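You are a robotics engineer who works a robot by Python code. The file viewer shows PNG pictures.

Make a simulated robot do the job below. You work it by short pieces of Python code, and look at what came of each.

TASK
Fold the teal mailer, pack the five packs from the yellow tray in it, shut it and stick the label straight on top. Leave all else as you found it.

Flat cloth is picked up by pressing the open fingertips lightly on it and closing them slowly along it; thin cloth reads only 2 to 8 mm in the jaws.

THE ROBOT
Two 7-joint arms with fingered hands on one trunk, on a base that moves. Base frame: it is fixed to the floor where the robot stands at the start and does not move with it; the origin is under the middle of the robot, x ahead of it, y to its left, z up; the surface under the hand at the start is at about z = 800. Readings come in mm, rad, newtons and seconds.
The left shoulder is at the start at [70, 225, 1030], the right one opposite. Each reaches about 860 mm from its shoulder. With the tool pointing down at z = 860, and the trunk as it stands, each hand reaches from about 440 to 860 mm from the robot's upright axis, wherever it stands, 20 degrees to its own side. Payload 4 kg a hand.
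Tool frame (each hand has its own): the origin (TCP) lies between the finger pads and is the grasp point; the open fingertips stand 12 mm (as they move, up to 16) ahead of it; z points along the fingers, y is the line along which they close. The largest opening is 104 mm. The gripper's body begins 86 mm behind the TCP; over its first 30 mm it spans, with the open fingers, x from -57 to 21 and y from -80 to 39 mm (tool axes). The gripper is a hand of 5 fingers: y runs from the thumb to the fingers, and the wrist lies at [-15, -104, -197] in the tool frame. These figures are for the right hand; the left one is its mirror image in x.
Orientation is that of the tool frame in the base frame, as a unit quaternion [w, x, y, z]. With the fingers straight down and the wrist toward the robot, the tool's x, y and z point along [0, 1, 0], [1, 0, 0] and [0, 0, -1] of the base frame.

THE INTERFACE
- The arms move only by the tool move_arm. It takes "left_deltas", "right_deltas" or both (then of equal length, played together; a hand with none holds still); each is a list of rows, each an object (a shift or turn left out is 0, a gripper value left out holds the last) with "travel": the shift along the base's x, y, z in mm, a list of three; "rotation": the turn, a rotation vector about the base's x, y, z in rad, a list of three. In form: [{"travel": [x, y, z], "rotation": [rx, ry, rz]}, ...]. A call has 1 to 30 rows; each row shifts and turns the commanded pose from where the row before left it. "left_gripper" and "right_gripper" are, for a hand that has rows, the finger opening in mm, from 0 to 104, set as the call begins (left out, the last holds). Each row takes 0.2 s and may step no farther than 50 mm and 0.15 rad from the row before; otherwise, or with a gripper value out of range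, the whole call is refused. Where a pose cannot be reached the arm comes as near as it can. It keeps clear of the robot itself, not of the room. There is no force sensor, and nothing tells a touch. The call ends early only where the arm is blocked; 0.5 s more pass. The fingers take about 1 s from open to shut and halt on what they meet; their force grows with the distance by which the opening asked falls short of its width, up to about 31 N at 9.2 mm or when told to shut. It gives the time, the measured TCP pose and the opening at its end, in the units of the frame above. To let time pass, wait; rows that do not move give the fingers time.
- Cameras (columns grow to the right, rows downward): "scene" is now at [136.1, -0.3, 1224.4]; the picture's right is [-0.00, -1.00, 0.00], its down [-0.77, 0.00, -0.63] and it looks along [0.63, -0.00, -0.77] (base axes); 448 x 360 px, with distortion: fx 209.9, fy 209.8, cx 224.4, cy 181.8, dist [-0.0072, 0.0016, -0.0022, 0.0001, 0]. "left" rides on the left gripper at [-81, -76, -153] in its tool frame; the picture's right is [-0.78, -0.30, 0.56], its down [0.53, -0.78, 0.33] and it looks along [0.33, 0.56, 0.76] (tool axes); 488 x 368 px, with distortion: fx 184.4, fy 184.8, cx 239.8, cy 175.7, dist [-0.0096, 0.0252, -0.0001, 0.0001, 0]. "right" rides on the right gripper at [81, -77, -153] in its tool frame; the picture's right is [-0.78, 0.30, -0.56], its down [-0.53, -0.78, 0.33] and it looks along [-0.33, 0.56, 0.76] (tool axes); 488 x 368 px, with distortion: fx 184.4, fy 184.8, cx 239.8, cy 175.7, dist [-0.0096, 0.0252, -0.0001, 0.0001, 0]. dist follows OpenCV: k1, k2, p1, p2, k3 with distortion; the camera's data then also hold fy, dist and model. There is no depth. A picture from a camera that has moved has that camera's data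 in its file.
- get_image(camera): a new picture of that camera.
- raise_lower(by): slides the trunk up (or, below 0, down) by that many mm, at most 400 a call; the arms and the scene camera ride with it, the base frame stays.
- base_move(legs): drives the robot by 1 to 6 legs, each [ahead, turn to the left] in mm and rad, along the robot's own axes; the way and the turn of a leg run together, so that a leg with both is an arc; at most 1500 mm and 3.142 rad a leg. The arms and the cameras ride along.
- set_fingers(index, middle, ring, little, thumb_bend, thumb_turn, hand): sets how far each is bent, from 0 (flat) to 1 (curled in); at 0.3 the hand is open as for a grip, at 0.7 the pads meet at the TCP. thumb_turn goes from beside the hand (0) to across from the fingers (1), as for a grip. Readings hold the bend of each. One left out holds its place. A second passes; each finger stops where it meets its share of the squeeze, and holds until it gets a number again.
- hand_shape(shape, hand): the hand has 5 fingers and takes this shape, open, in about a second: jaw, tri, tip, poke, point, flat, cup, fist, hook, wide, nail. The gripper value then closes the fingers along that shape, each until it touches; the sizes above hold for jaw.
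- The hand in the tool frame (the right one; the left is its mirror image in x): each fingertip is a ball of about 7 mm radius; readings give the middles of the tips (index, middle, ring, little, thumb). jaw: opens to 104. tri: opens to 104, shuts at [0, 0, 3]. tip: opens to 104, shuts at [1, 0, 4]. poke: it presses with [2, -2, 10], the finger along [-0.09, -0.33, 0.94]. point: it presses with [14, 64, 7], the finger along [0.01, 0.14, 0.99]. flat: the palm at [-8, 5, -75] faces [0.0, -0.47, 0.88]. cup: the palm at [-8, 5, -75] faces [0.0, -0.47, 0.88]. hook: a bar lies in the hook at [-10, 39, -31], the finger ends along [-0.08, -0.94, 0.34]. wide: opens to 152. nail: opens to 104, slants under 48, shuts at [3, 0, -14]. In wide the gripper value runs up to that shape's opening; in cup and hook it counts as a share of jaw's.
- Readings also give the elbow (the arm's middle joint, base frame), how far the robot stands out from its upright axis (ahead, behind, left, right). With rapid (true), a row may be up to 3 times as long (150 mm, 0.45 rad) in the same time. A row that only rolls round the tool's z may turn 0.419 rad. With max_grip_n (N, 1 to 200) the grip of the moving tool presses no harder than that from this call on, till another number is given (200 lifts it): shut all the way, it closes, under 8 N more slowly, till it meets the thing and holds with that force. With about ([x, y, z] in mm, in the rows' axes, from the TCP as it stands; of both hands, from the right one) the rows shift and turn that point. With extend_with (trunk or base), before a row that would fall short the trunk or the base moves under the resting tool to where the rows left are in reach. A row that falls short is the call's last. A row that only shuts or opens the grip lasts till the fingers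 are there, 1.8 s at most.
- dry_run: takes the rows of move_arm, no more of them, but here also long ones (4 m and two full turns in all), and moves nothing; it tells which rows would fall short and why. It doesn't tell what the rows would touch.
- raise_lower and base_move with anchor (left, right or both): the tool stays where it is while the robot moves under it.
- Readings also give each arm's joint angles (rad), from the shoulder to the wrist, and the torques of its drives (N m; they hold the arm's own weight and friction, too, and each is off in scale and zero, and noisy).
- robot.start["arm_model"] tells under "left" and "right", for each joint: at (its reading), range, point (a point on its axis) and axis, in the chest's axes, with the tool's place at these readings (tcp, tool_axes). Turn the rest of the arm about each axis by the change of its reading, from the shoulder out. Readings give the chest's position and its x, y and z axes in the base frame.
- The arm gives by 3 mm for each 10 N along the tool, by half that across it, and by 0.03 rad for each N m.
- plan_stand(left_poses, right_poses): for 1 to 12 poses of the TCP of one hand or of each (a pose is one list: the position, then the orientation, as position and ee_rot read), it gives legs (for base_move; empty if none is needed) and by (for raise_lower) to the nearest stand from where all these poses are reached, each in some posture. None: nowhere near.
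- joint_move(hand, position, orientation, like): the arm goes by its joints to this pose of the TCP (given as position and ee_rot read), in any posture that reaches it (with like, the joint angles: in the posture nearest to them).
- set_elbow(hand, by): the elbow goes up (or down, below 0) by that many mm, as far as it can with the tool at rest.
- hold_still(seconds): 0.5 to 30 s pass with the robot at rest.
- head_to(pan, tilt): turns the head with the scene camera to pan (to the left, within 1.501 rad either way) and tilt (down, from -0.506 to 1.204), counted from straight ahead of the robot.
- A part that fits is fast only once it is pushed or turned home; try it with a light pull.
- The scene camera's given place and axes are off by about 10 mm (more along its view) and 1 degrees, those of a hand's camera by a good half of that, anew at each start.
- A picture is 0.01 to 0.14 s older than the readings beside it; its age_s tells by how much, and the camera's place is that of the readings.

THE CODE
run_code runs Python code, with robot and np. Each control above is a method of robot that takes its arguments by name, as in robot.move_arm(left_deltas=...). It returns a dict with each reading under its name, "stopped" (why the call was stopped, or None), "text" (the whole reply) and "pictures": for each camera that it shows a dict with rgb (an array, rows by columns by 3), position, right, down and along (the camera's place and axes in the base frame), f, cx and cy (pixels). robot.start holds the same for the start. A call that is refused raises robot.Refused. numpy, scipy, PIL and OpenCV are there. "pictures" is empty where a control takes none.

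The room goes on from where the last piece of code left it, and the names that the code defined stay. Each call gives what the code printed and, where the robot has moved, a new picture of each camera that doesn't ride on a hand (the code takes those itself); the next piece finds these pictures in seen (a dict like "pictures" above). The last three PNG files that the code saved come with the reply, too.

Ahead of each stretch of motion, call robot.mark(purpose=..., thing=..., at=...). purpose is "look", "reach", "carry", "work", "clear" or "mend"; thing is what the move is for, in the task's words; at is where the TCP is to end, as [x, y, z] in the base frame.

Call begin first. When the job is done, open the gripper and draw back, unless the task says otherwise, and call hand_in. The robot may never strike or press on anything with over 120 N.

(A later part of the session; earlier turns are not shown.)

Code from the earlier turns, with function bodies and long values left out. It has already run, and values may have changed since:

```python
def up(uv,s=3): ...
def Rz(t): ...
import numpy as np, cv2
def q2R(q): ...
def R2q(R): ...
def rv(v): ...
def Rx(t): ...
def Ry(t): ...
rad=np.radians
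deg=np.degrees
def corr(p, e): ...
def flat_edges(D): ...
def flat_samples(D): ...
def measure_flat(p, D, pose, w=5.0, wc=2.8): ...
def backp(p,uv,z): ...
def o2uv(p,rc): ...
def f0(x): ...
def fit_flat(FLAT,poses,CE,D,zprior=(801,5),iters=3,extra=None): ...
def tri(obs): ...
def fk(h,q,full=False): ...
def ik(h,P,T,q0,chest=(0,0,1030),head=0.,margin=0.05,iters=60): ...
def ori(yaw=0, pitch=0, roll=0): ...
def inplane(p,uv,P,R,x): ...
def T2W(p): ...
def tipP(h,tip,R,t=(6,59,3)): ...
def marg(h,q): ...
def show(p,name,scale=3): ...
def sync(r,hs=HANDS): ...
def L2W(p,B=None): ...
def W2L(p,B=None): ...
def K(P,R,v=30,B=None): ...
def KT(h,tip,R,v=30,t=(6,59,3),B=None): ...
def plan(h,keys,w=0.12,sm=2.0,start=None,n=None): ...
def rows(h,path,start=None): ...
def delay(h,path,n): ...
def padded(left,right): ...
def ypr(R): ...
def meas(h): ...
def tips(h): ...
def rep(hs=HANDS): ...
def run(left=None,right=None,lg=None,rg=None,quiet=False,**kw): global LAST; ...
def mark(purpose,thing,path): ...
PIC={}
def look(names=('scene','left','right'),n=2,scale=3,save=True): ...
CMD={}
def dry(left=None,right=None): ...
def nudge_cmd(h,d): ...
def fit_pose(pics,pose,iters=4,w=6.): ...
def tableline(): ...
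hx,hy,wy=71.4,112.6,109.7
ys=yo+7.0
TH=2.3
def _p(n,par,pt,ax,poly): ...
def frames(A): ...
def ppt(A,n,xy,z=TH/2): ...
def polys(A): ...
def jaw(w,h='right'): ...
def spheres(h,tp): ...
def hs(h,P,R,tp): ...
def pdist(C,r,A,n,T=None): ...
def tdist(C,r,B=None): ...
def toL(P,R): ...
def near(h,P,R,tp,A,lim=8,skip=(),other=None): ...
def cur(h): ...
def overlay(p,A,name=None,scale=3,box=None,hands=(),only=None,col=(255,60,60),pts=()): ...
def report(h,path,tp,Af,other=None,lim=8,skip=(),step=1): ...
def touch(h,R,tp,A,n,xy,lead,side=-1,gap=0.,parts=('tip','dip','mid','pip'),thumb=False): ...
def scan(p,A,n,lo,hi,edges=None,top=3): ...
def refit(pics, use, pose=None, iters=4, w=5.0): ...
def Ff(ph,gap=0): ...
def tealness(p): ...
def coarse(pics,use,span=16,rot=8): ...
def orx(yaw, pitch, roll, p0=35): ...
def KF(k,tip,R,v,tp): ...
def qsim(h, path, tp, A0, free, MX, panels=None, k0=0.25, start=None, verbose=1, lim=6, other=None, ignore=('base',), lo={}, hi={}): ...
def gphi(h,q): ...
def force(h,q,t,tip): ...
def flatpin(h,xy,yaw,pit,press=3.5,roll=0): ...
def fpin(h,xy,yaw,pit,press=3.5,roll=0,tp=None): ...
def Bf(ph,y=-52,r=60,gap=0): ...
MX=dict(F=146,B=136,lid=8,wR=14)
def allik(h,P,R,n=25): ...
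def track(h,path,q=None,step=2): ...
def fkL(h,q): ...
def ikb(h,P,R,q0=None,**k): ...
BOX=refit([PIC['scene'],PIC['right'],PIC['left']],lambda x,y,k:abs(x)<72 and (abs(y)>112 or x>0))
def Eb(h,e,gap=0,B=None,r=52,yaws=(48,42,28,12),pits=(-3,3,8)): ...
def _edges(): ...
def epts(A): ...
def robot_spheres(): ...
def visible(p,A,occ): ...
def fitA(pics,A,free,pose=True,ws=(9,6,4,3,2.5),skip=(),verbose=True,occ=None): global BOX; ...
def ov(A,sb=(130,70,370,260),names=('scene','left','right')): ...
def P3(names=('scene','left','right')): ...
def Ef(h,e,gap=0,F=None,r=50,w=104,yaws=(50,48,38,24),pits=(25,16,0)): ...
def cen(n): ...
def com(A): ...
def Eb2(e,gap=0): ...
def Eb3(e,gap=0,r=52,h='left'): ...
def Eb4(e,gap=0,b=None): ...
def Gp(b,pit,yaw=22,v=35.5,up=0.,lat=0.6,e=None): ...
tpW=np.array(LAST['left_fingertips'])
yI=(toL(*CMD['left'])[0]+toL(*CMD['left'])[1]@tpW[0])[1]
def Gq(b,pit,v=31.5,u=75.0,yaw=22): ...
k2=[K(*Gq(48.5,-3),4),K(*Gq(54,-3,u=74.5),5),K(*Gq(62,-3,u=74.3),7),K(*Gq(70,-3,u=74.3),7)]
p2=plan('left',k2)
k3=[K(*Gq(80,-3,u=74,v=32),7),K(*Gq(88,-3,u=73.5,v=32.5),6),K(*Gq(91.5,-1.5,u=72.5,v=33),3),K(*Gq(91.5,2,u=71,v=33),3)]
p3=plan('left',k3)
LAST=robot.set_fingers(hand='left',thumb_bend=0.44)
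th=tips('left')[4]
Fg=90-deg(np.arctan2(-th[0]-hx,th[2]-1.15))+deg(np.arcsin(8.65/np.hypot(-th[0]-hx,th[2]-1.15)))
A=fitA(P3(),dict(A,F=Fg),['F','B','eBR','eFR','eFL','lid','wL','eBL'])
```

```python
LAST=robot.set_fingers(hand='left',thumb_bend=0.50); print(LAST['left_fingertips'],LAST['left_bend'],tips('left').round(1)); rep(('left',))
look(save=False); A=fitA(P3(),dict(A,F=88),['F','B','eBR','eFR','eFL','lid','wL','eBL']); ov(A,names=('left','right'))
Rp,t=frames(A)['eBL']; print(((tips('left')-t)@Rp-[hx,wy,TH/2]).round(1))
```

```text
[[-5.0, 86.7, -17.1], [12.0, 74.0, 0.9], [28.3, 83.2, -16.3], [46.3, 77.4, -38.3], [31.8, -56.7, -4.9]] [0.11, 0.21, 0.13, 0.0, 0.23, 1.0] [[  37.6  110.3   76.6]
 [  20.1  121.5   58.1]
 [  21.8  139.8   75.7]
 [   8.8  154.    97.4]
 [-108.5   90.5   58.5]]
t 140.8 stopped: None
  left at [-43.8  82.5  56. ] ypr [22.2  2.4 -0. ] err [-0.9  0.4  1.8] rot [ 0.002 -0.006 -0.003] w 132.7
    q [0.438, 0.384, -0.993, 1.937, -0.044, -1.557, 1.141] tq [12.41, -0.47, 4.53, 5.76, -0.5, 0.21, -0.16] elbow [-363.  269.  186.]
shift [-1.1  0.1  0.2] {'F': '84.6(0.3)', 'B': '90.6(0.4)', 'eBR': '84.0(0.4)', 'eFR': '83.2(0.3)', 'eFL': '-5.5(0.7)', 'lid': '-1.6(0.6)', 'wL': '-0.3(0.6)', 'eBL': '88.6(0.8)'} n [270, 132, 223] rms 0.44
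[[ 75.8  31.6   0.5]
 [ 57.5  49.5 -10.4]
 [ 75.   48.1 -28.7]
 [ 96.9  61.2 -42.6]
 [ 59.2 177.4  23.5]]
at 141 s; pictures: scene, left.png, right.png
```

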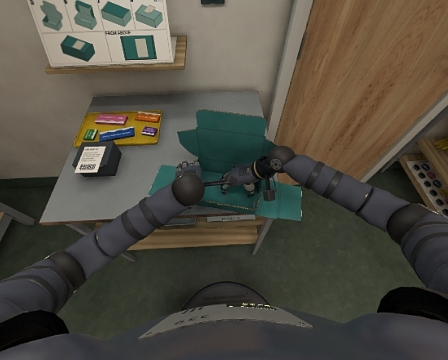

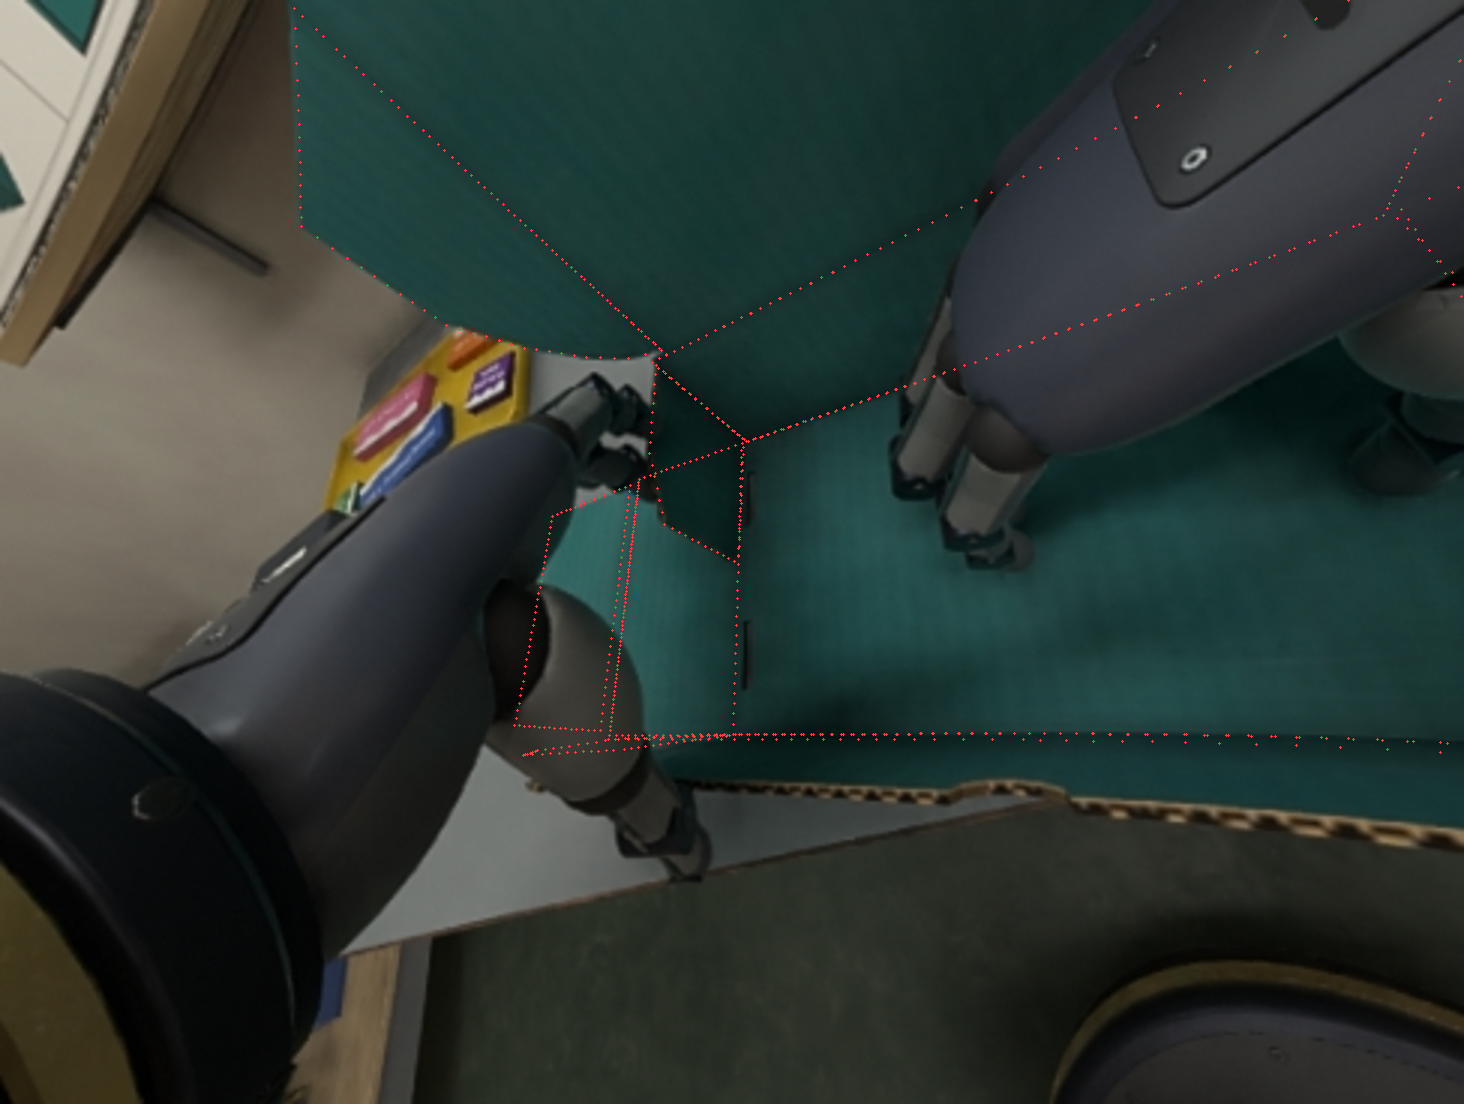

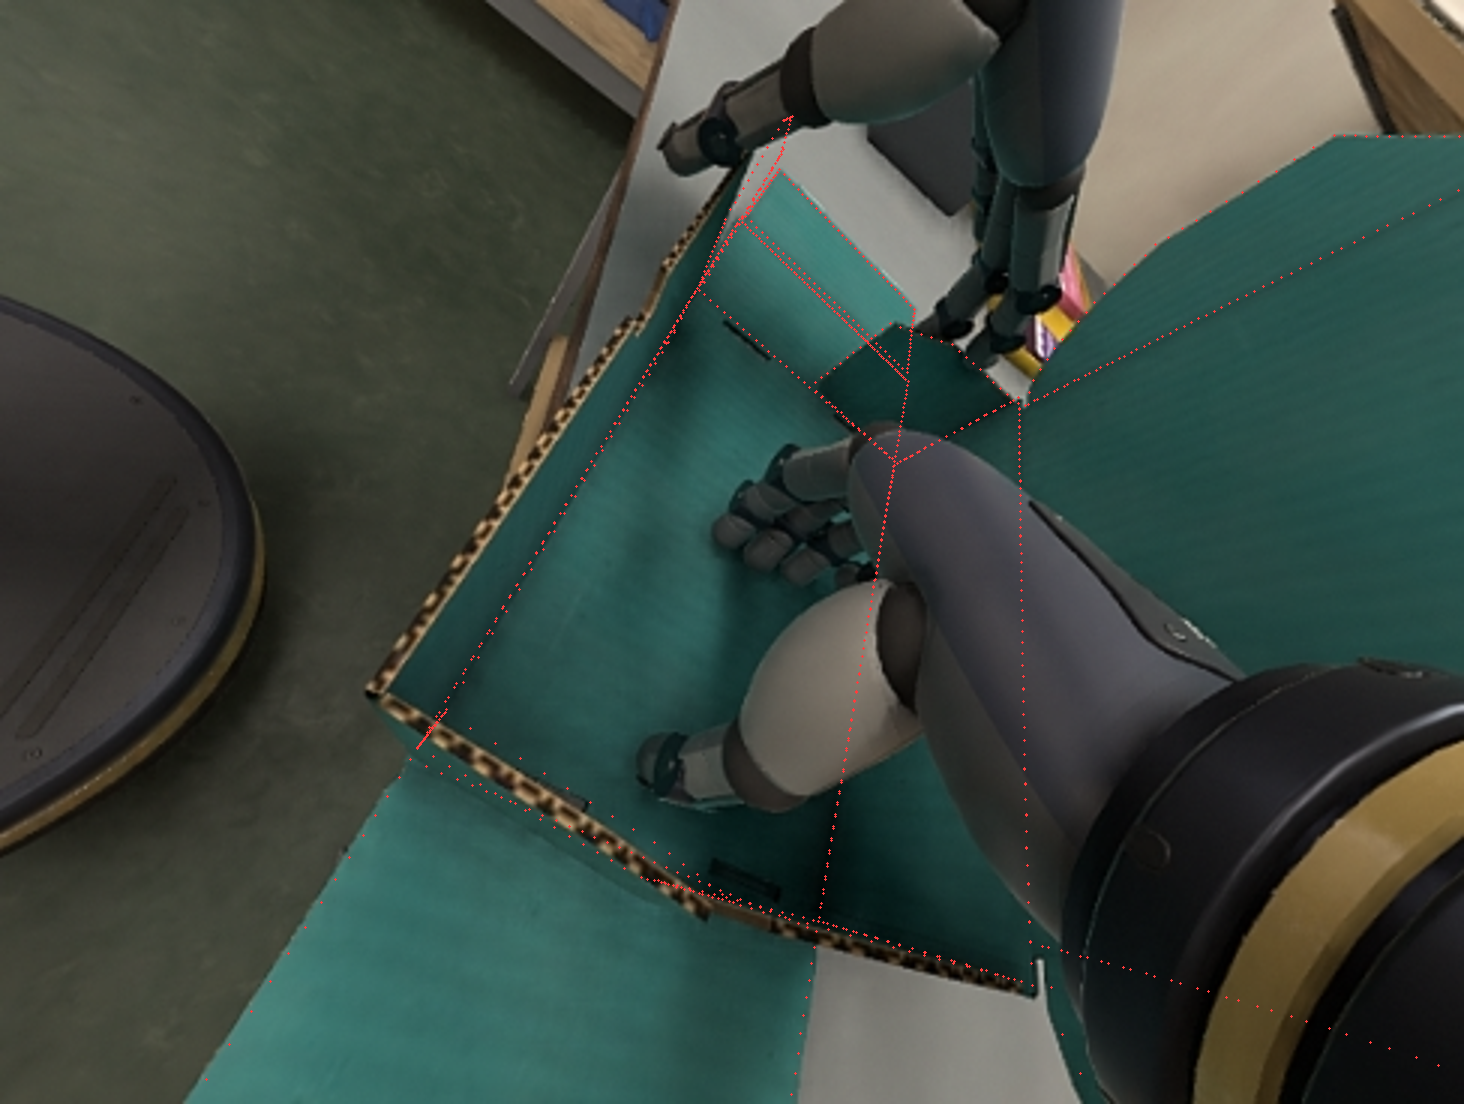

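```python
look(save=False,n=4); A=fitA(P3(),dict(A,F=74),['F','B','eBR','eFR','eFL','lid','wL','eBL'])
overlay(PIC['left'],A,'left',8,(160,200,290,320)); overlay(PIC['right'],A,'right',8,(200,0,330,120))
print(LAST['text'])
print([ (k,v) for k,v in robot.start.items() if 'bend' in k or 'finger' in k])
```

```text
shift [-0.1 -0.   0.1] {'F': '77.9(0.2)', 'B': '90.4(0.4)', 'eBR': '84.1(0.3)', 'eFR': '82.7(0.3)', 'eFL': '-4.5(0.5)', 'lid': '-1.4(0.6)', 'wL': '-0.3(0.5)', 'eBL': '90.8(0.6)'} n [268, 141, 248] rms 0.41
time: 140.8
left_position: [428.9, -5.3, 856.5]
left_ee_rot: [0.015, 0.719, 0.694, 0.014]
left_gripper_width: 132.7
left_shape: fingers
left_bend: [0.11, 0.21, 0.13, 0.0, 0.23, 1.0]
left_fingertips: [[-5.0, 86.7, -17.1], [12.0, 74.0, 0.9], [28.3, 83.2, -16.3], [46.3, 77.4, -38.3], [31.8, -56.7, -4.9]]
left_joint angles: [0.438, 0.384, -0.993, 1.937, -0.044, -1.557, 1.141]
left_joint torques: [12.41, -0.47, 4.53, 5.76, -0.5, 0.21, -0.16]
left_elbow: [214.0, 295.6, 987.0]
right_position: [407.8, -135.7, 813.7]
right_ee_rot: [0.004, 0.206, 0.978, 0.004]
right_gripper_width: 70.9
right_shape: jaw
right_bend: [0.43, 0.43, 0.43, 0.43, 0.42, 0.99]
right_fingertips: [[6.0, 42.0, 4.1], [-11.3, 41.6, 4.0], [-26.5, 43.1, 0.1], [-43.2, 44.1, -13.4], [0.0, -42.7, 3.0]]
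right_joint angles: [0.642, 0.583, -1.061, 1.62, 1.173, -0.935, -0.586]
right_joint torques: [9.26, 3.29, 1.18, 1.52, 0.07, -0.31, -0.08]
right_elbow: [131.1, -423.1, 1040.5]
trunk travel left (down, up): [-760.0, 180.0]
robot x, y, heading: [-49.1, 5.7, -0.161]
stands out: [569.0, 270.0, 406.0, 471.0]
chest position: [-51.7, 3.3, 1264.1]
chest axes: [[0.9865, -0.1639, 0.0013], [0.1639, 0.9865, -0.0001], [-0.0012, 0.0003, 1.0]]
head pan, tilt: [-0.051, 0.998]
[('left_bend', [0.3, 0.3, 0.3, 0.3, 0.3, 0.97]), ('left_fingertips', [[-5.8, 58.1, 2.7], [11.0, 58.9, 4.4], [28.3, 59.6, 0.7], [43.4, 57.0, -18.9], [-0.3, -59.2, 2.2]]), ('right_bend', [0.3, 0.3, 0.3, 0.3, 0.3, 0.97]), ('right_fingertips', [[6.1, 57.7, 3.5], [-10.3, 59.8, 4.1], [-27.3, 59.3, -0.1], [-43.3, 56.8, -18.4], [-0.1, -58.7, 2.2]])]
at 141 s; pictures: left.png, right.png
```

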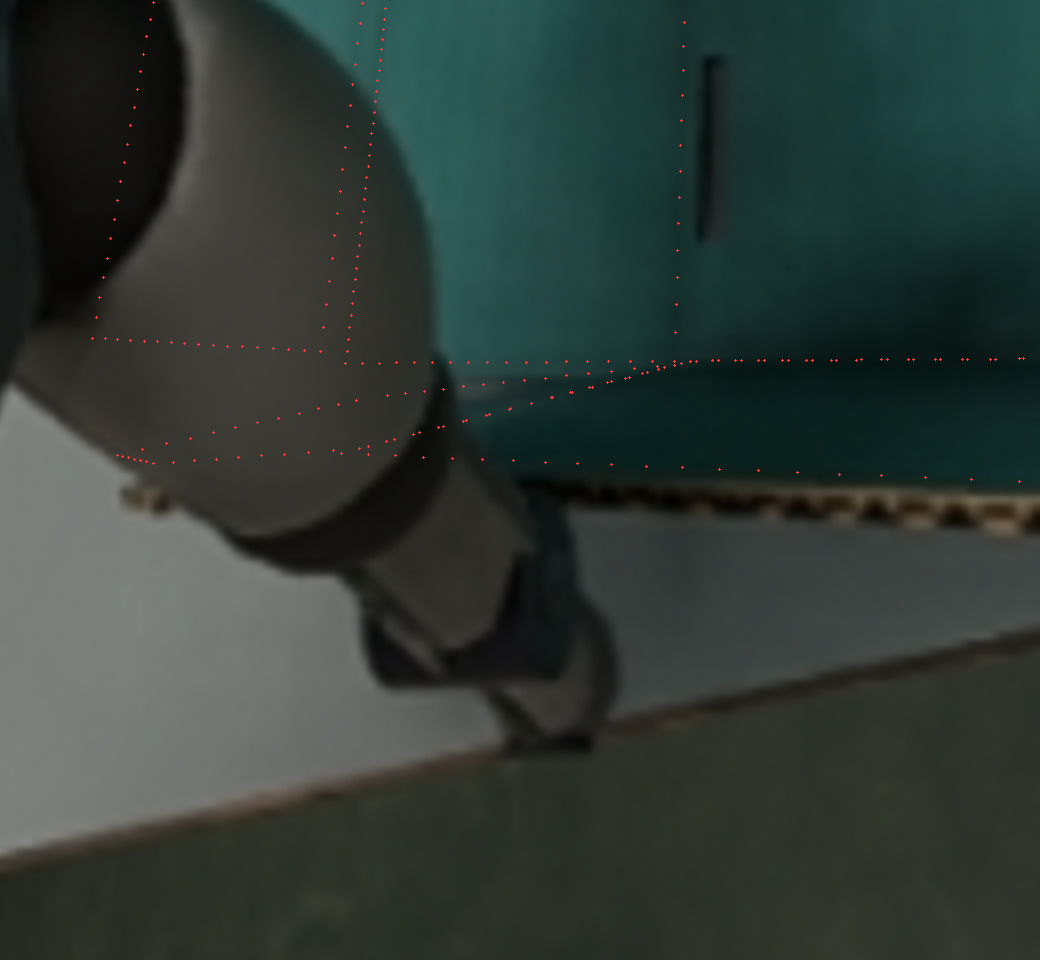

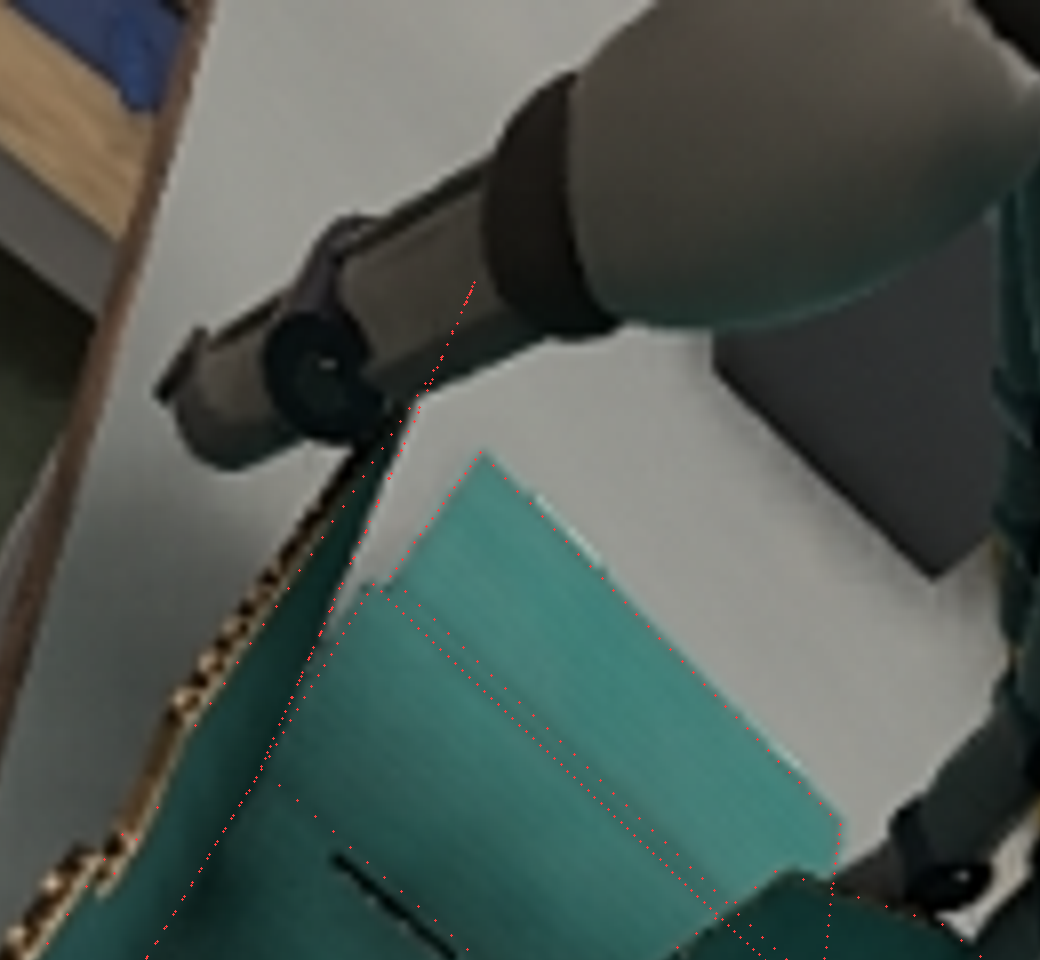

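```python
LAST=robot.set_fingers(hand='left',thumb_bend=0.43,thumb_turn=0.98); print(LAST['left_fingertips'],LAST['left_bend'],tips('left').round(1)); rep(('left',))
look(save=False)
def scanfit(A,n,vals,free,pose=False):
    global BOX
    best=None
    for v in vals:
        a=fitA(P3(),dict(A,**{n:v}),free,pose=pose,verbose=True)
    return a
A=fitA(P3(),dict(A,F=87),['F','B','eBR','eFR','eFL','lid','wL','eBL']); ov(A,names=('left','right'))
Rp,t=frames(A)['eBL']; print(((tips('left')-t)@Rp-[hx,wy,TH/2]).round(1))
```

```text
[[-5.0, 86.7, -17.1], [9.7, 72.0, 1.5], [28.3, 83.2, -16.3], [46.3, 77.4, -38.3], [8.3, -52.3, 1.2]] [0.11, 0.22, 0.13, 0.0, 0.1, 1.0] [[ 39.2 110.   76.8]
 [ 20.8 118.4  57.6]
 [ 23.5 139.6  75.9]
 [ 10.6 153.8  97.6]
 [-93.9  70.8  52.8]]
t 142.6 stopped: None
  left at [-42.4  82.6  56.2] ypr [21.9  2.4 -0. ] err [-1.   0.3  2. ] rot [ 0.002 -0.006 -0.003] w 125.3
    q [0.438, 0.386, -0.993, 1.939, -0.044, -1.557, 1.141] tq [12.49, 0.74, 4.52, 5.72, -0.54, 0.39, -0.1] elbow [-361.  270.  186.]
shift [-1.  -0.   0.1] {'F': '86.1(0.2)', 'B': '89.4(0.4)', 'eBR': '84.0(0.3)', 'eFR': '83.2(0.4)', 'eFL': '3.5(1.4)', 'lid': '-0.4(0.6)', 'wL': '-0.8(0.6)', 'eBL': '91.3(0.7)'} n [267, 132, 198] rms 0.4
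[[ 75.4  31.7  -0.9]
 [ 56.   49.7  -9.8]
 [ 74.3  46.6 -30.9]
 [ 95.9  59.4 -45.5]
 [ 50.1 165.6  34.9]]
at 143 s; pictures: scene, left.png, right.png
```

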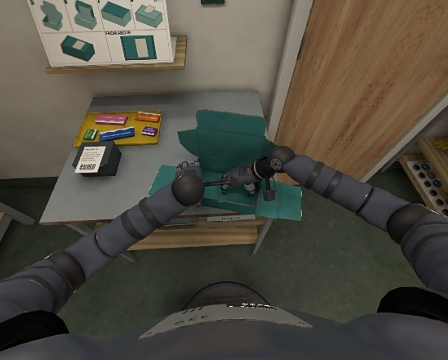

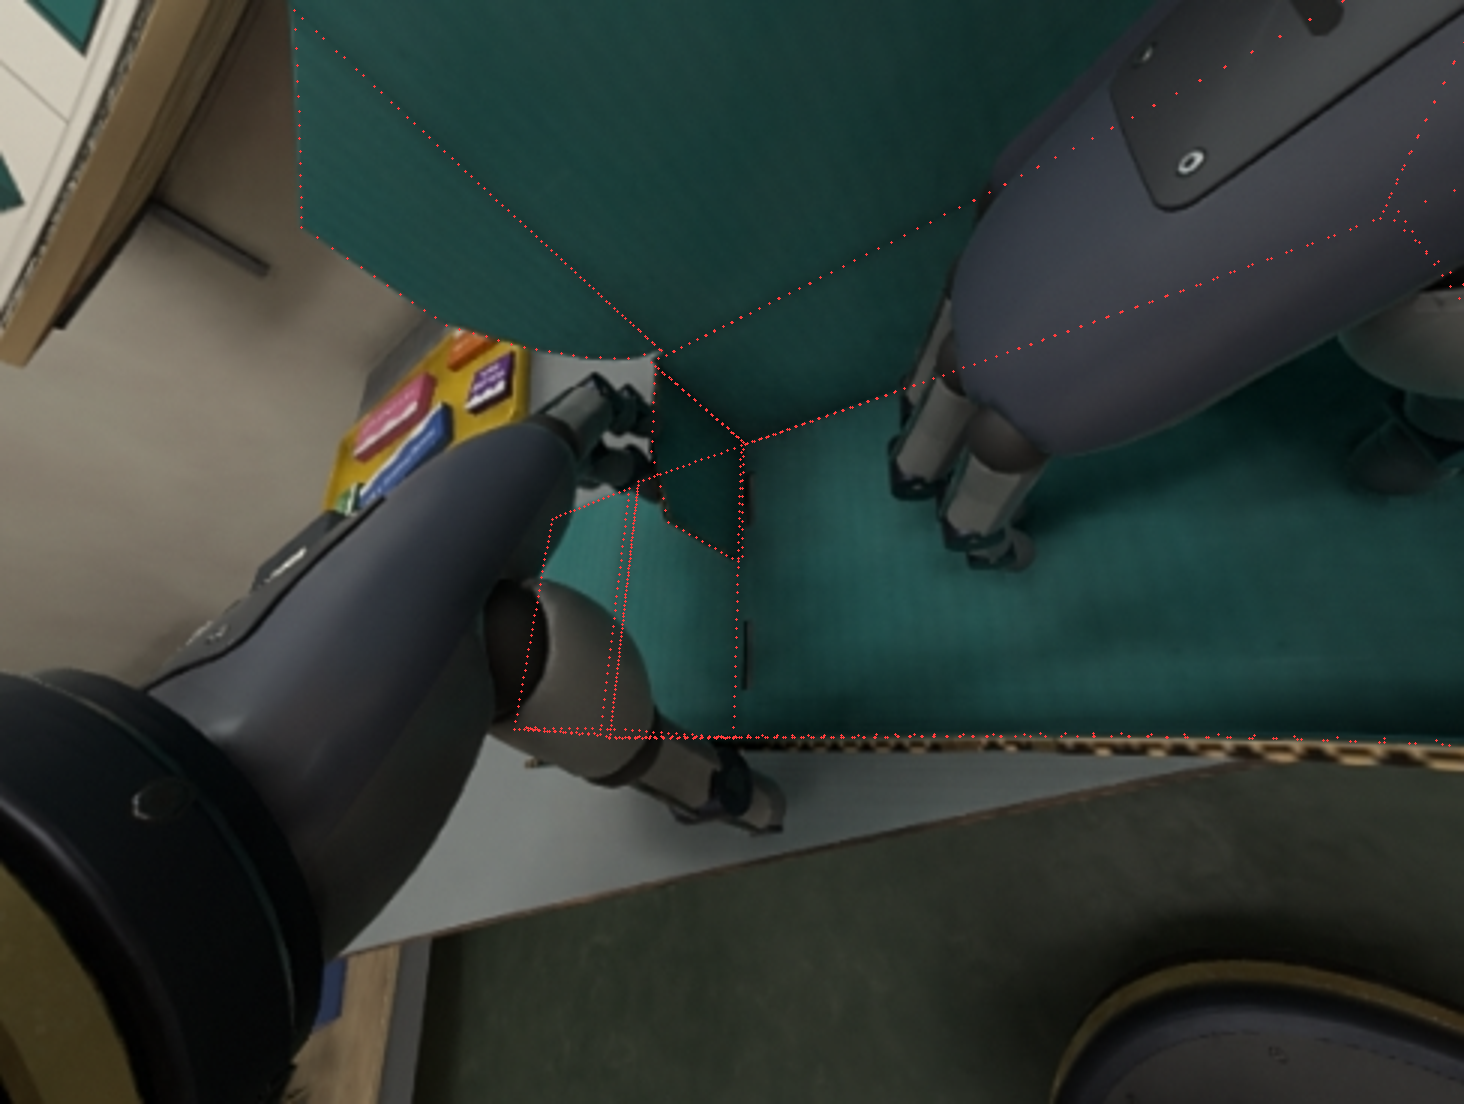

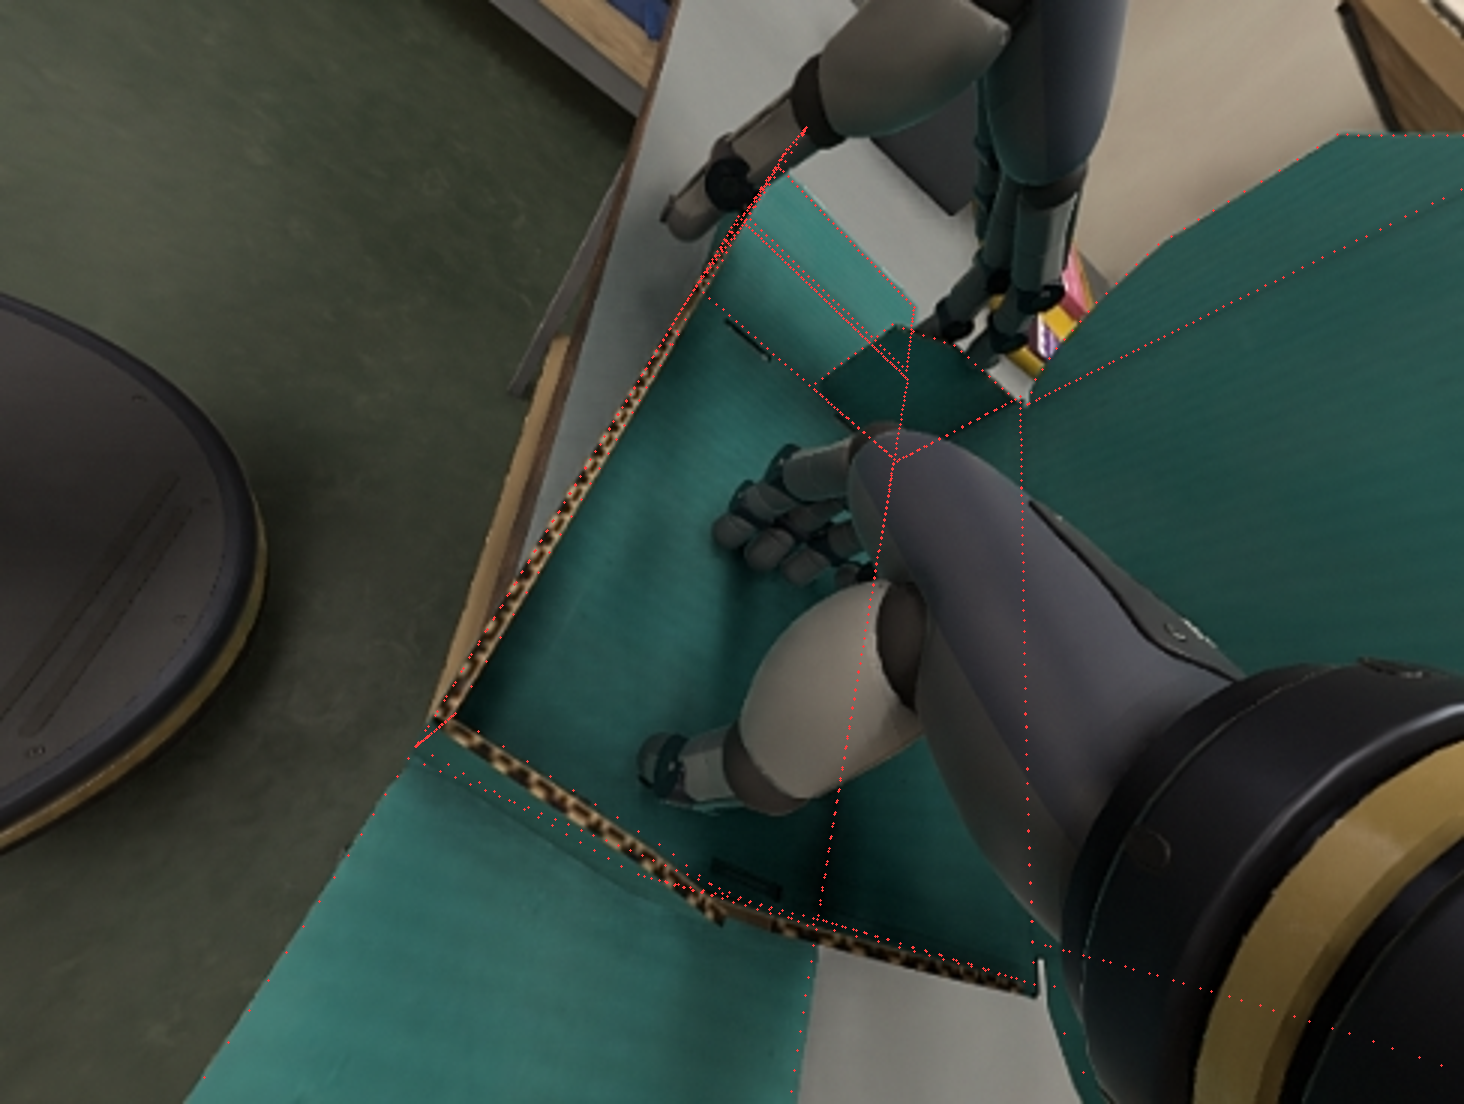

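```python
A=fitA(P3(),dict(A,F=84,eFL=-5),['F','B','eBR','eFR','eFL','lid','wL','eBL'])
tp58=jaw(58,'right')
def Sr(o,s,i,yaw,pit,r=44,x=-3,gap=0,h='right',tp=None):
    sg=1 if h=='right' else -1; c='R' if sg>0 else 'L'; tp=jaw(58,h) if tp is None else tp
    R=ori(sg*yaw,pit); return touch(h,R,tp,dict(A,**{'o'+c:o,'s'+c:s,'i'+c:i}),'i'+c,(x,-sg*(ys+r)),1,gap=gap),R
SEQ=[(0,0,0,70,64,42,-10),(15,0,0,72,64,42,-10),(30,0,0,76,64,42,-8),(45,2,0,80,64,42,-6),(60,7,2,84,63,43,-4),(75,12,7,88,62,44,-3),(89,18,12,90,59,45,-3),(90,33,27,90,46,45,-3),(90,47,43,90,31,46,-3),(90,57,53,90,19,47,-3),(90,63,60,90,10,48,-3)]
oL=cur('left')
q=np.array(LAST['right_joint angles'])
for k in SEQ:
    P,R=Sr(*k); Aa=dict(A,oR=k[0],sR=k[1],iR=k[2],eFR=max(A['eFR'],min(90,k[0])),eBR=max(A['eBR'],min(90,k[0])))
    T_=tp58@R.T+P; print(k[:5],P.round(),'tip',T_[1].round(),'th',T_[4].round(),near('right',P,R,tp58,Aa,12,('base',),oL))
for k in SEQ[0:7:2]:
    print(k, allik('right',*Sr(*k),n=16))
```

```text
shift [-0.  -0.1  0. ] {'F': '86.1(0.2)', 'B': '89.4(0.4)', 'eBR': '84.0(0.4)', 'eFR': '82.9(0.4)', 'eFL': '2.8(0.8)', 'lid': '-0.3(0.6)', 'wL': '-0.7(0.6)', 'eBL': '91.3(0.7)'} n [268, 135, 195] rms 0.39
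(0, 0, 0, 70, 64) [ -27. -250.  -72.] tip [ -10. -235.  -42.] th [ -32. -263. -106.] ['iR~pip1 -0']
(15, 0, 0, 72, 64) [ -27. -255.  -32.] tip [ -10. -240.   -1.] th [ -31. -268.  -66.] ['iR~pip1 0']
(30, 0, 0, 76, 64) [ -23. -247.   11.] tip [  -8. -230.   42.] th [ -27. -260.  -23.] ['iR~pip0 0']
(45, 2, 0, 80, 64) [ -20. -226.   48.] tip [  -6. -208.   79.] th [ -23. -239.   14.] ['iR~dip1 -0']
(60, 7, 2, 84, 63) [ -17. -195.   78.] tip [  -4. -176.  108.] th [ -19. -209.   44.] ['iR~tip0 -0']
(75, 12, 7, 88, 62) [ -15. -157.   93.] tip [  -3. -137.  123.] th [ -15. -172.   60.] ['iR~tip1 -0']
(89, 18, 12, 90, 59) [ -14. -119.   96.] tip [ -3. -97. 124.] th [ -14. -136.   63.] ['iR~tip1 0']
(90, 33, 27, 90, 46) [ -14. -102.   87.] tip [ -3. -74. 110.] th [ -14. -126.   59.] ['eFR~tip4 7', 'oR~tip4 4', 'sR~tip4 12', 'iR~tip1 0']
(90, 47, 43, 90, 31) [-14. -95.  72.] tip [ -3. -61.  87.] th [ -14. -125.   51.] ['eFR~tip4 6', 'oR~tip4 4', 'iR~tip1 -0']
(90, 57, 53, 90, 19) [-14. -95.  62.] tip [ -3. -60.  70.] th [ -14. -129.   48.] ['eFR~tip4 11', 'oR~tip4 8', 'iR~tip1 0']
(90, 63, 60, 90, 10) [-14. -98.  56.] tip [ -3. -62.  58.] th [ -14. -134.   47.] ['iR~tip1 -0']
(0, 0, 0, 70, 64, 42, -10) [(0.45, array([ 0.2 ,  0.56, -0.81,  0.53, -0.03,  1.56,  0.54]), 184), (0.26, array([ 0.14,  0.26,  0.46,  0.53,  1.9 , -1.75, -2.34]), 153), (0.2, array([ 0.44,  0.62, -1.74,  0.53, -2.38, -1.64, -2.8 ]), 208)]
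(30, 0, 0, 76, 64, 42, -8) [(0.68, array([ 0.1 ,  0.83, -0.77,  1.07, -0.01,  1.32,  0.65]), 232), (0.37, array([-0.04,  0.28,  0.35,  1.07,  2.06, -1.64, -1.99]), 148), (0.2, array([ 0.53,  0.93, -1.64,  1.07, -2.56, -1.41, -2.8 ]), 280)]
(60, 7, 2, 84, 63, 43, -4) [(0.85, array([ 0.2 ,  0.92, -0.83,  1.34, -0.05,  1.16,  0.79]), 259), (0.84, array([ 0.43,  1.  , -1.23,  1.34,  0.22,  1.17,  0.61]), 291), (0.47, array([-0.03,  0.31,  0.22,  1.34,  2.07, -1.53, -1.77]), 150), (0.23, array([ 0.76,  1.02, -1.73,  1.34, -2.64, -1.24, -2.72]), 323)]
(89, 18, 12, 90, 59, 45, -3) [(0.22, array([ 0.95,  0.93, -1.86,  1.43, -2.64, -1.05, -2.67]), 336), (1.03, array([ 0.58,  0.93, -1.3 ,  1.43,  0.1 ,  0.98,  0.73]), 289), (0.6, array([ 0.05,  0.29,  0.04,  1.43,  1.98, -1.41, -1.66]), 149), (1.02, array([ 0.38,  0.87, -0.97,  1.43, -0.15,  0.98,  0.91]), 259)]
at 143 s; pictures: none, as the robot has not moved
```

```python
def mkroll(yaw0=78,pit0=62):
    S=[(0,0,0,yaw0,pit0,42,-10),(15,0,0,yaw0+1,pit0,42,-10),(30,0,0,yaw0+3,pit0,42,-8),(45,2,0,yaw0+6,pit0,42,-6),(60,7,2,86,pit0,43,-4),(75,12,7,89,61,44,-3),(89,18,12,90,59,45,-3)]
    return S
SQ=mkroll(); P0,R0=Sr(*SQ[0],gap=9); back=-np.array([np.cos(rad(78)),np.sin(rad(78)),0])
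ka=[K((-10,-45,40),ori(90,0.5),16),K((-12,-52,100),ori(90,3),30),K((-20,-130,112),ori(90,18),42),K((-32,-260,70),ori(86,42),45),K(P0+back*62+[0,0,60],ori(80,57),40),K(P0+back*58+[0,0,4],R0,30),K(P0,R0,20)]
pa=plan('right',ka); print(len(pa))
for i,(P,R) in enumerate(pa):
    o=near('right',*toL(P,R),tp58,A,14,('base',),oL)
    if o: print(i,W2L(P).round(),o)
p1=plan('right',[K(*Sr(*k),16) for k in SQ],start=pa[-1]); p2=plan('right',[K(*Sr(*k),12) for k in SEQ[7:]]+[K((-14,-109,33),ori(90,0),12)],start=p1[-1])
q=track('right',pa+p1+p2,step=3)
r=robot.dry_run(right_deltas=rows('right',(pa+p1+p2)[1::2])); print(r['text']); print(r.keys())
```

```text
19
0 [ -9. -46.  13.] ['eFR~tmcp 14', 'TABLE~tip1 2']
1 [-10. -45.  25.] ['TABLE~tip1 14']
12 [ -37. -305.  -12.] ['iR~tip0 14']
16 [ -29. -272.  -80.] ['iR~pip1 12']
17 [ -26. -258.  -81.] ['iR~pip1 9']
18 [ -25. -253.  -81.] ['iR~pip1 9']
0 [ 0.64  0.58 -1.06  1.62  1.18 -0.94 -0.59] 0.0 0.9 [-146. -421.  241.]
3 [ 0.7   0.64 -1.03  1.76  1.22 -1.01 -0.5 ] 0.0 0.76 [-136. -437.  261.]
6 [ 0.47  0.95 -0.81  1.89  1.66 -0.81 -0.89] 0.0 0.62 [-195. -529.  288.]
9 [-0.14  0.8  -0.09  1.64  2.13 -1.12 -1.62] 0.0 0.73 [-315. -536.  232.]
12 [-0.04  0.47  0.24  0.97  2.09 -1.66 -2.04] 0.0 0.34 [-316. -450.  170.]
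15 [ 0.21  0.39  0.33  0.38  1.91 -1.85 -2.37] 12.6 0.15 [-249. -411.  171.]
16 [ 0.3   0.38  0.33  0.24  1.85 -1.86 -2.44] 6.8 0.15 [-225. -401.  178.]
17 [ 0.45  0.4   0.31  0.08  1.76 -1.87 -2.59] 32.9 0.05 [-185. -396.  199.]
18 [ 0.34  0.35  0.37  0.2   1.77 -1.84 -2.47] 4.1 0.16 [-216. -391.  180.]
21 [ 0.16  0.31  0.37  0.6   1.89 -1.79 -2.23] 0.0 0.21 [-267. -391.  159.]
24 [ 0.04  0.33  0.29  0.93  2.03 -1.7  -2.04] 0.0 0.31 [-303. -406.  155.]
27 [-0.01  0.35  0.25  1.14  2.07 -1.63 -1.9 ] 0.0 0.37 [-316. -413.  155.]
30 [-0.02  0.34  0.21  1.29  2.07 -1.57 -1.78] 0.0 0.44 [-319. -409.  153.]
33 [ 0.01  0.32  0.14  1.38  2.04 -1.5  -1.71] 0.0 0.51 [-311. -401.  151.]
36 [ 0.04  0.29  0.06  1.43  1.98 -1.42 -1.66] 0.0 0.59 [-304. -389.  149.]
39 [ 0.05  0.33 -0.01  1.51  1.89 -1.33 -1.59] 0.0 0.67 [-301. -398.  152.]
42 [ 0.1   0.46 -0.21  1.67  1.62 -1.15 -1.3 ] 0.0 0.84 [-278. -429.  169.]
45 [ 0.25  0.58 -0.47  1.76  1.32 -1.11 -0.94] 0.0 0.75 [-233. -450.  196.]
48 [ 0.39  0.63 -0.68  1.76  1.16 -1.14 -0.73] 0.0 0.75 [-199. -453.  217.]
right hand would fall short: row 8, 9 (row 8: the arm is stretched; short by 14.0 mm and 0.017 rad; another posture of the arm reaches the last pose; with extend_with the robot looks for a place from which the rows are in reach)
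right fingertips at the last pose, as now bent (base frame): [[388.0, -151.0, 830.0], [403.0, -158.0, 830.0], [418.0, -164.0, 834.0], [433.0, -169.0, 847.0], [359.0, -232.0, 831.0]]
dict_keys(['stopped', 'text', 'right hand would fall short', 'right fingertips at the last pose, as now bent (base frame)', 'pictures'])
at 143 s; pictures: scene
```

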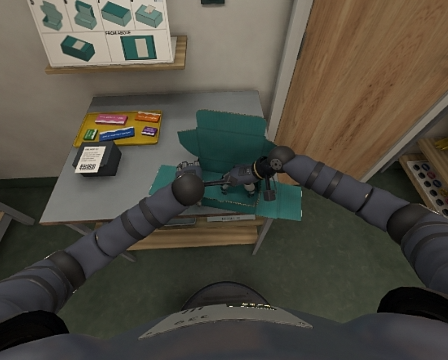

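```python
SQ=[(0,0,0,72,54,58,-10),(12,0,0,74,58,53,-10),(25,0,0,77,62,48,-8),(45,2,0,82,63,44,-6),(60,7,2,86,63,43,-4),(75,12,7,89,61,44,-3),(89,18,12,90,59,45,-3)]
for k in SQ:
    P,R=Sr(*k); Aa=dict(A,oR=k[0],sR=k[1],iR=k[2]); T_=tp58@R.T+P; print(k[:5],P.round(),'tip',T_[0].round(),T_[1].round(),'th',T_[4].round(),near('right',P,R,tp58,Aa,14,('base',),oL))
P0,R0=Sr(*SQ[0]); back=np.array([-0.2,-1,0])
ka=[K((-10,-45,40),ori(90,0.5),16),K((-12,-52,100),ori(90,3),30),K((-20,-130,108),ori(90,16),42),K((-30,-255,62),ori(84,36),45),K(P0+back*44+[0,0,50],ori(76,48),40),K(P0+back*38+[0,0,-2],R0,28),K(P0+back*5+[0,0,-5],R0,16)]
pa=plan('right',ka); print(len(pa))
for i,(P,R) in enumerate(pa):
    o=near('right',*toL(P,R),tp58,A,14,('base',),oL)
    if o: print(i,W2L(P).round(),o)
p1=plan('right',[K(*Sr(*k),15) for k in SQ],start=pa[-1]); p2=plan('right',[K(*Sr(*k),12) for k in SEQ[7:]]+[K((-14,-109,33),ori(90,0),12)],start=p1[-1])
q=track('right',pa+p1+p2,step=4)
dry(None,pa+p1+p2); dry(None,pa)
res,MX2=qsim('right',p1+p2,tp58,A,['oR','sR','iR'],MX,start=pa[-1],other=oL,hi={'oR':90},verbose=2,k0=0.125)
```

```text
(0, 0, 0, 72, 54) [ -28. -271.  -71.] tip [ -26. -246.  -44.] [ -10. -251.  -44.] th [ -34. -289. -102.] ['iR~pip1 0']
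(12, 0, 0, 74, 58) [ -27. -269.  -34.] tip [ -27. -246.   -6.] [ -10. -250.   -6.] th [ -32. -286.  -67.] ['iR~pip0 0']
(25, 0, 0, 77, 62) [ -23. -257.    3.] tip [ -25. -236.   33.] [  -8. -239.   33.] th [ -27. -271.  -30.] ['iR~mid1 0']
(45, 2, 0, 82, 63) [ -20. -228.   50.] tip [ -23. -208.   80.] [  -6. -210.   80.] th [ -22. -243.   16.] ['iR~dip1 -0']
(60, 7, 2, 86, 63) [ -16. -195.   78.] tip [ -21. -175.  108.] [  -4. -175.  108.] th [ -17. -209.   44.] ['iR~tip0 -0']
(75, 12, 7, 89, 61) [ -14. -158.   94.] tip [ -20. -138.  123.] [  -3. -137.  123.] th [ -15. -174.   60.] ['iR~tip1 -0']
(89, 18, 12, 90, 59) [ -14. -119.   96.] tip [-20. -98. 124.] [ -3. -97. 124.] th [ -14. -136.   63.] ['eFR~tip4 10', 'oR~tip4 14', 'iR~tip1 0']
18
0 [ -9. -46.  13.] ['eFR~tmcp 14', 'TABLE~tip1 2']
1 [-10. -45.  24.] ['eFR~tmcp 14', 'TABLE~tip1 13']
12 [ -36. -309.  -23.] ['iR~tip0 10']
16 [ -30. -280.  -76.] ['iR~pip1 9']
17 [ -29. -276.  -76.] ['iR~pip1 7']
0 [ 0.64  0.58 -1.06  1.61  1.18 -0.94 -0.59] 0.0 0.9 [-146. -421.  241.]
4 [ 0.7   0.7  -1.    1.81  1.27 -1.   -0.51] 0.0 0.7 [-140. -454.  269.]
8 [ 0.01  0.99 -0.4   1.78  2.08 -0.84 -1.45] 0.0 0.73 [-273. -562.  277.]
12 [-0.13  0.45  0.28  1.12  2.02 -1.51 -1.98] 0.0 0.5 [-344. -454.  170.]
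16 [ 0.03  0.32  0.37  0.76  1.91 -1.62 -2.2 ] 0.0 0.39 [-306. -404.  153.]
20 [-0.    0.3   0.38  0.89  1.94 -1.62 -2.12] 0.0 0.39 [-317. -401.  151.]
24 [-0.03  0.31  0.34  1.05  2.04 -1.65 -1.99] 0.0 0.36 [-323. -405.  151.]
28 [-0.03  0.32  0.26  1.23  2.08 -1.6  -1.84] 0.0 0.41 [-324. -408.  152.]
32 [ 0.01  0.32  0.16  1.35  2.05 -1.52 -1.73] 0.0 0.48 [-314. -402.  151.]
36 [ 0.04  0.29  0.05  1.43  1.98 -1.42 -1.66] 0.0 0.59 [-304. -389.  149.]
40 [ 0.05  0.37 -0.07  1.57  1.81 -1.26 -1.5 ] 0.0 0.74 [-296. -408.  157.]
44 [ 0.19  0.54 -0.38  1.74  1.42 -1.11 -1.06] 0.0 0.77 [-249. -445.  186.]
48 [ 0.39  0.63 -0.68  1.76  1.16 -1.14 -0.73] 0.0 0.75 [-199. -453.  217.]
dry 50 rows: every row is in reach
dry 18 rows: every row is in reach
0 [ -29. -274.  -73.] {'oR': 0, 'sR': 0, 'iR': 0} ['iR~pip1 3']
2 [ -27. -270.  -49.] {'oR': 8, 'sR': 0, 'iR': 0} ['iR~pip1 -0']
4 [ -26. -265.  -21.] {'oR': 17, 'sR': 0, 'iR': 0} ['iR~pip0 -0']
6 [ -23. -255.    6.] {'oR': 26, 'sR': 1, 'iR': 1} ['iR~pip0 -0']
8 [ -21. -240.   31.] {'oR': 35, 'sR': 4, 'iR': 1} ['iR~mid1 -0']
10 [ -19. -223.   54.] {'oR': 45, 'sR': 6, 'iR': 2} ['iR~dip1 -0']
12 [ -17. -201.   72.] {'oR': 54, 'sR': 9, 'iR': 5} ['iR~tip0 -0']
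14 [ -15. -176.   86.] {'oR': 68, 'sR': 10, 'iR': 5} ['iR~tip1 -0']
16 [ -14. -148.   94.] {'oR': 77, 'sR': 16, 'iR': 9} ['iR~tip1 -0']
18 [ -14. -123.   95.] {'oR': 81, 'sR': 25, 'iR': 18} ['iR~tip1 -0']
20 [ -14. -117.   94.] {'oR': 81, 'sR': 29, 'iR': 22} ['oR~tip4 4', 'iR~tip1 -0']
22 [ -14. -104.   86.] {'oR': 84, 'sR': 38, 'iR': 31} ['eFR~tip4 1', 'oR~tip4 -0', 'iR~tip1 -0']
24 [-14. -96.  75.] {'oR': 85, 'sR': 49, 'iR': 41} ['eFR~tip4 -1', 'oR~tip4 0', 'iR~tip1 -0']
26 [-14. -95.  64.] {'oR': 85, 'sR': 58, 'iR': 51} ['eFR~tip4 3', 'oR~tip4 4', 'iR~tip1 -0']
28 [ -14. -100.   52.] {'oR': 72, 'sR': 69, 'iR': 64} ['oR~tip4 0', 'sR~tph 2', 'iR~tip1 -0']
30 [ -14. -108.   36.] {'oR': 65, 'sR': 73, 'iR': 77} ['oR~tph -0', 'sR~tph 0', 'iR~tip0 -0']
31 [ -14. -109.   33.] {'oR': 65, 'sR': 73, 'iR': 79} ['oR~tmcp -0', 'sR~tmcp -0', 'iR~tip0 -0']
at 143 s; pictures: scene
```

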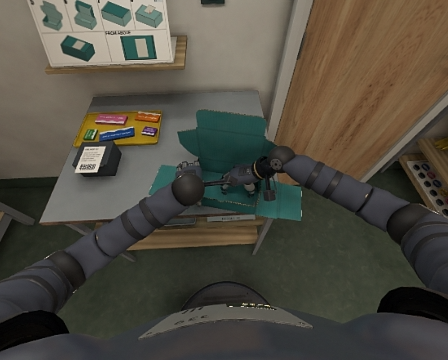

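```python
Pl,Rl=toL(*CMD['left']); ti=np.array([-5,85.5,-16.5]); X=Pl+Rl@ti; Rn=Rz(rad(4))@Rl
pl=plan('left',[K(X-Rn@ti+[0,0,-0.6],Rn,2)],n=3)
pa2=delay('right',pa,1)
if dry(pl,pa2):
    mark('reach','right side flap of the teal mailer',pa2)
    run(pl,pa2,rg=58)
    look(save=False); A=fitA(P3(),dict(A,F=87),['F','B','eBR','eFR','lid','wR','eBL','oR']); ov(A); print(tips('right').round(1))
    Rp,t=frames(A)['eBL']; print(((tips('left')-t)@Rp-[hx,wy,TH/2]).round(1)[:2]); print(near('right',*toL(*meas('right')),LAST['right_fingertips'],A,14))
```

```text
dry 19 rows: every row is in reach
t 147.1 stopped: None
  left at [-36.9  77.9  54. ] ypr [25.9  2.4  0.1] err [1.3 1.  0.4] rot [ 0.005 -0.006 -0.   ] w 115.9
    q [0.433, 0.339, -0.995, 1.911, -0.094, -1.607, 1.19] tq [12.28, -0.46, 4.26, 5.59, -0.64, 0.24, -0.09] elbow [-356.  261.  180.]
  right at [ -29.  -275.4  -76.7] ypr [72.2 53.8 -0. ] err [ 0.1  0.5 -0.7] rot [-0.004  0.001  0.003] w 57.2
    q [0.01, 0.506, -0.129, 0.757, 2.412, -1.447, -2.316] tq [5.51, 8.67, 1.13, 4.26, 0.86, -0.93, 0.0] elbow [-300. -451.  175.]
shift [20.1 -8.6  8.7] {'F': '64.1(0.4)', 'B': '90.4(0.5)', 'eBR': '86.4(0.7)', 'eFR': '81.7(1.3)', 'lid': '-1.1(0.7)', 'wR': '50.3(0.7)', 'eBL': '90.5(0.7)', 'oR': '0.2(0.2)'} n [341, 128, 156] rms 0.49
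[[ -82.5 -231.9  -50.2]
 [ -68.1 -239.4  -49.6]
 [ -54.2 -248.8  -46.8]
 [ -44.4 -262.7  -38.2]
 [ -97.7 -273.6 -108.6]]
[[ 73.7  29.   -1. ]
 [ 54.6  48.6 -16.9]]
['iR~pip2 5']
at 147 s; pictures: scene, scene.png, left.png, right.png
```

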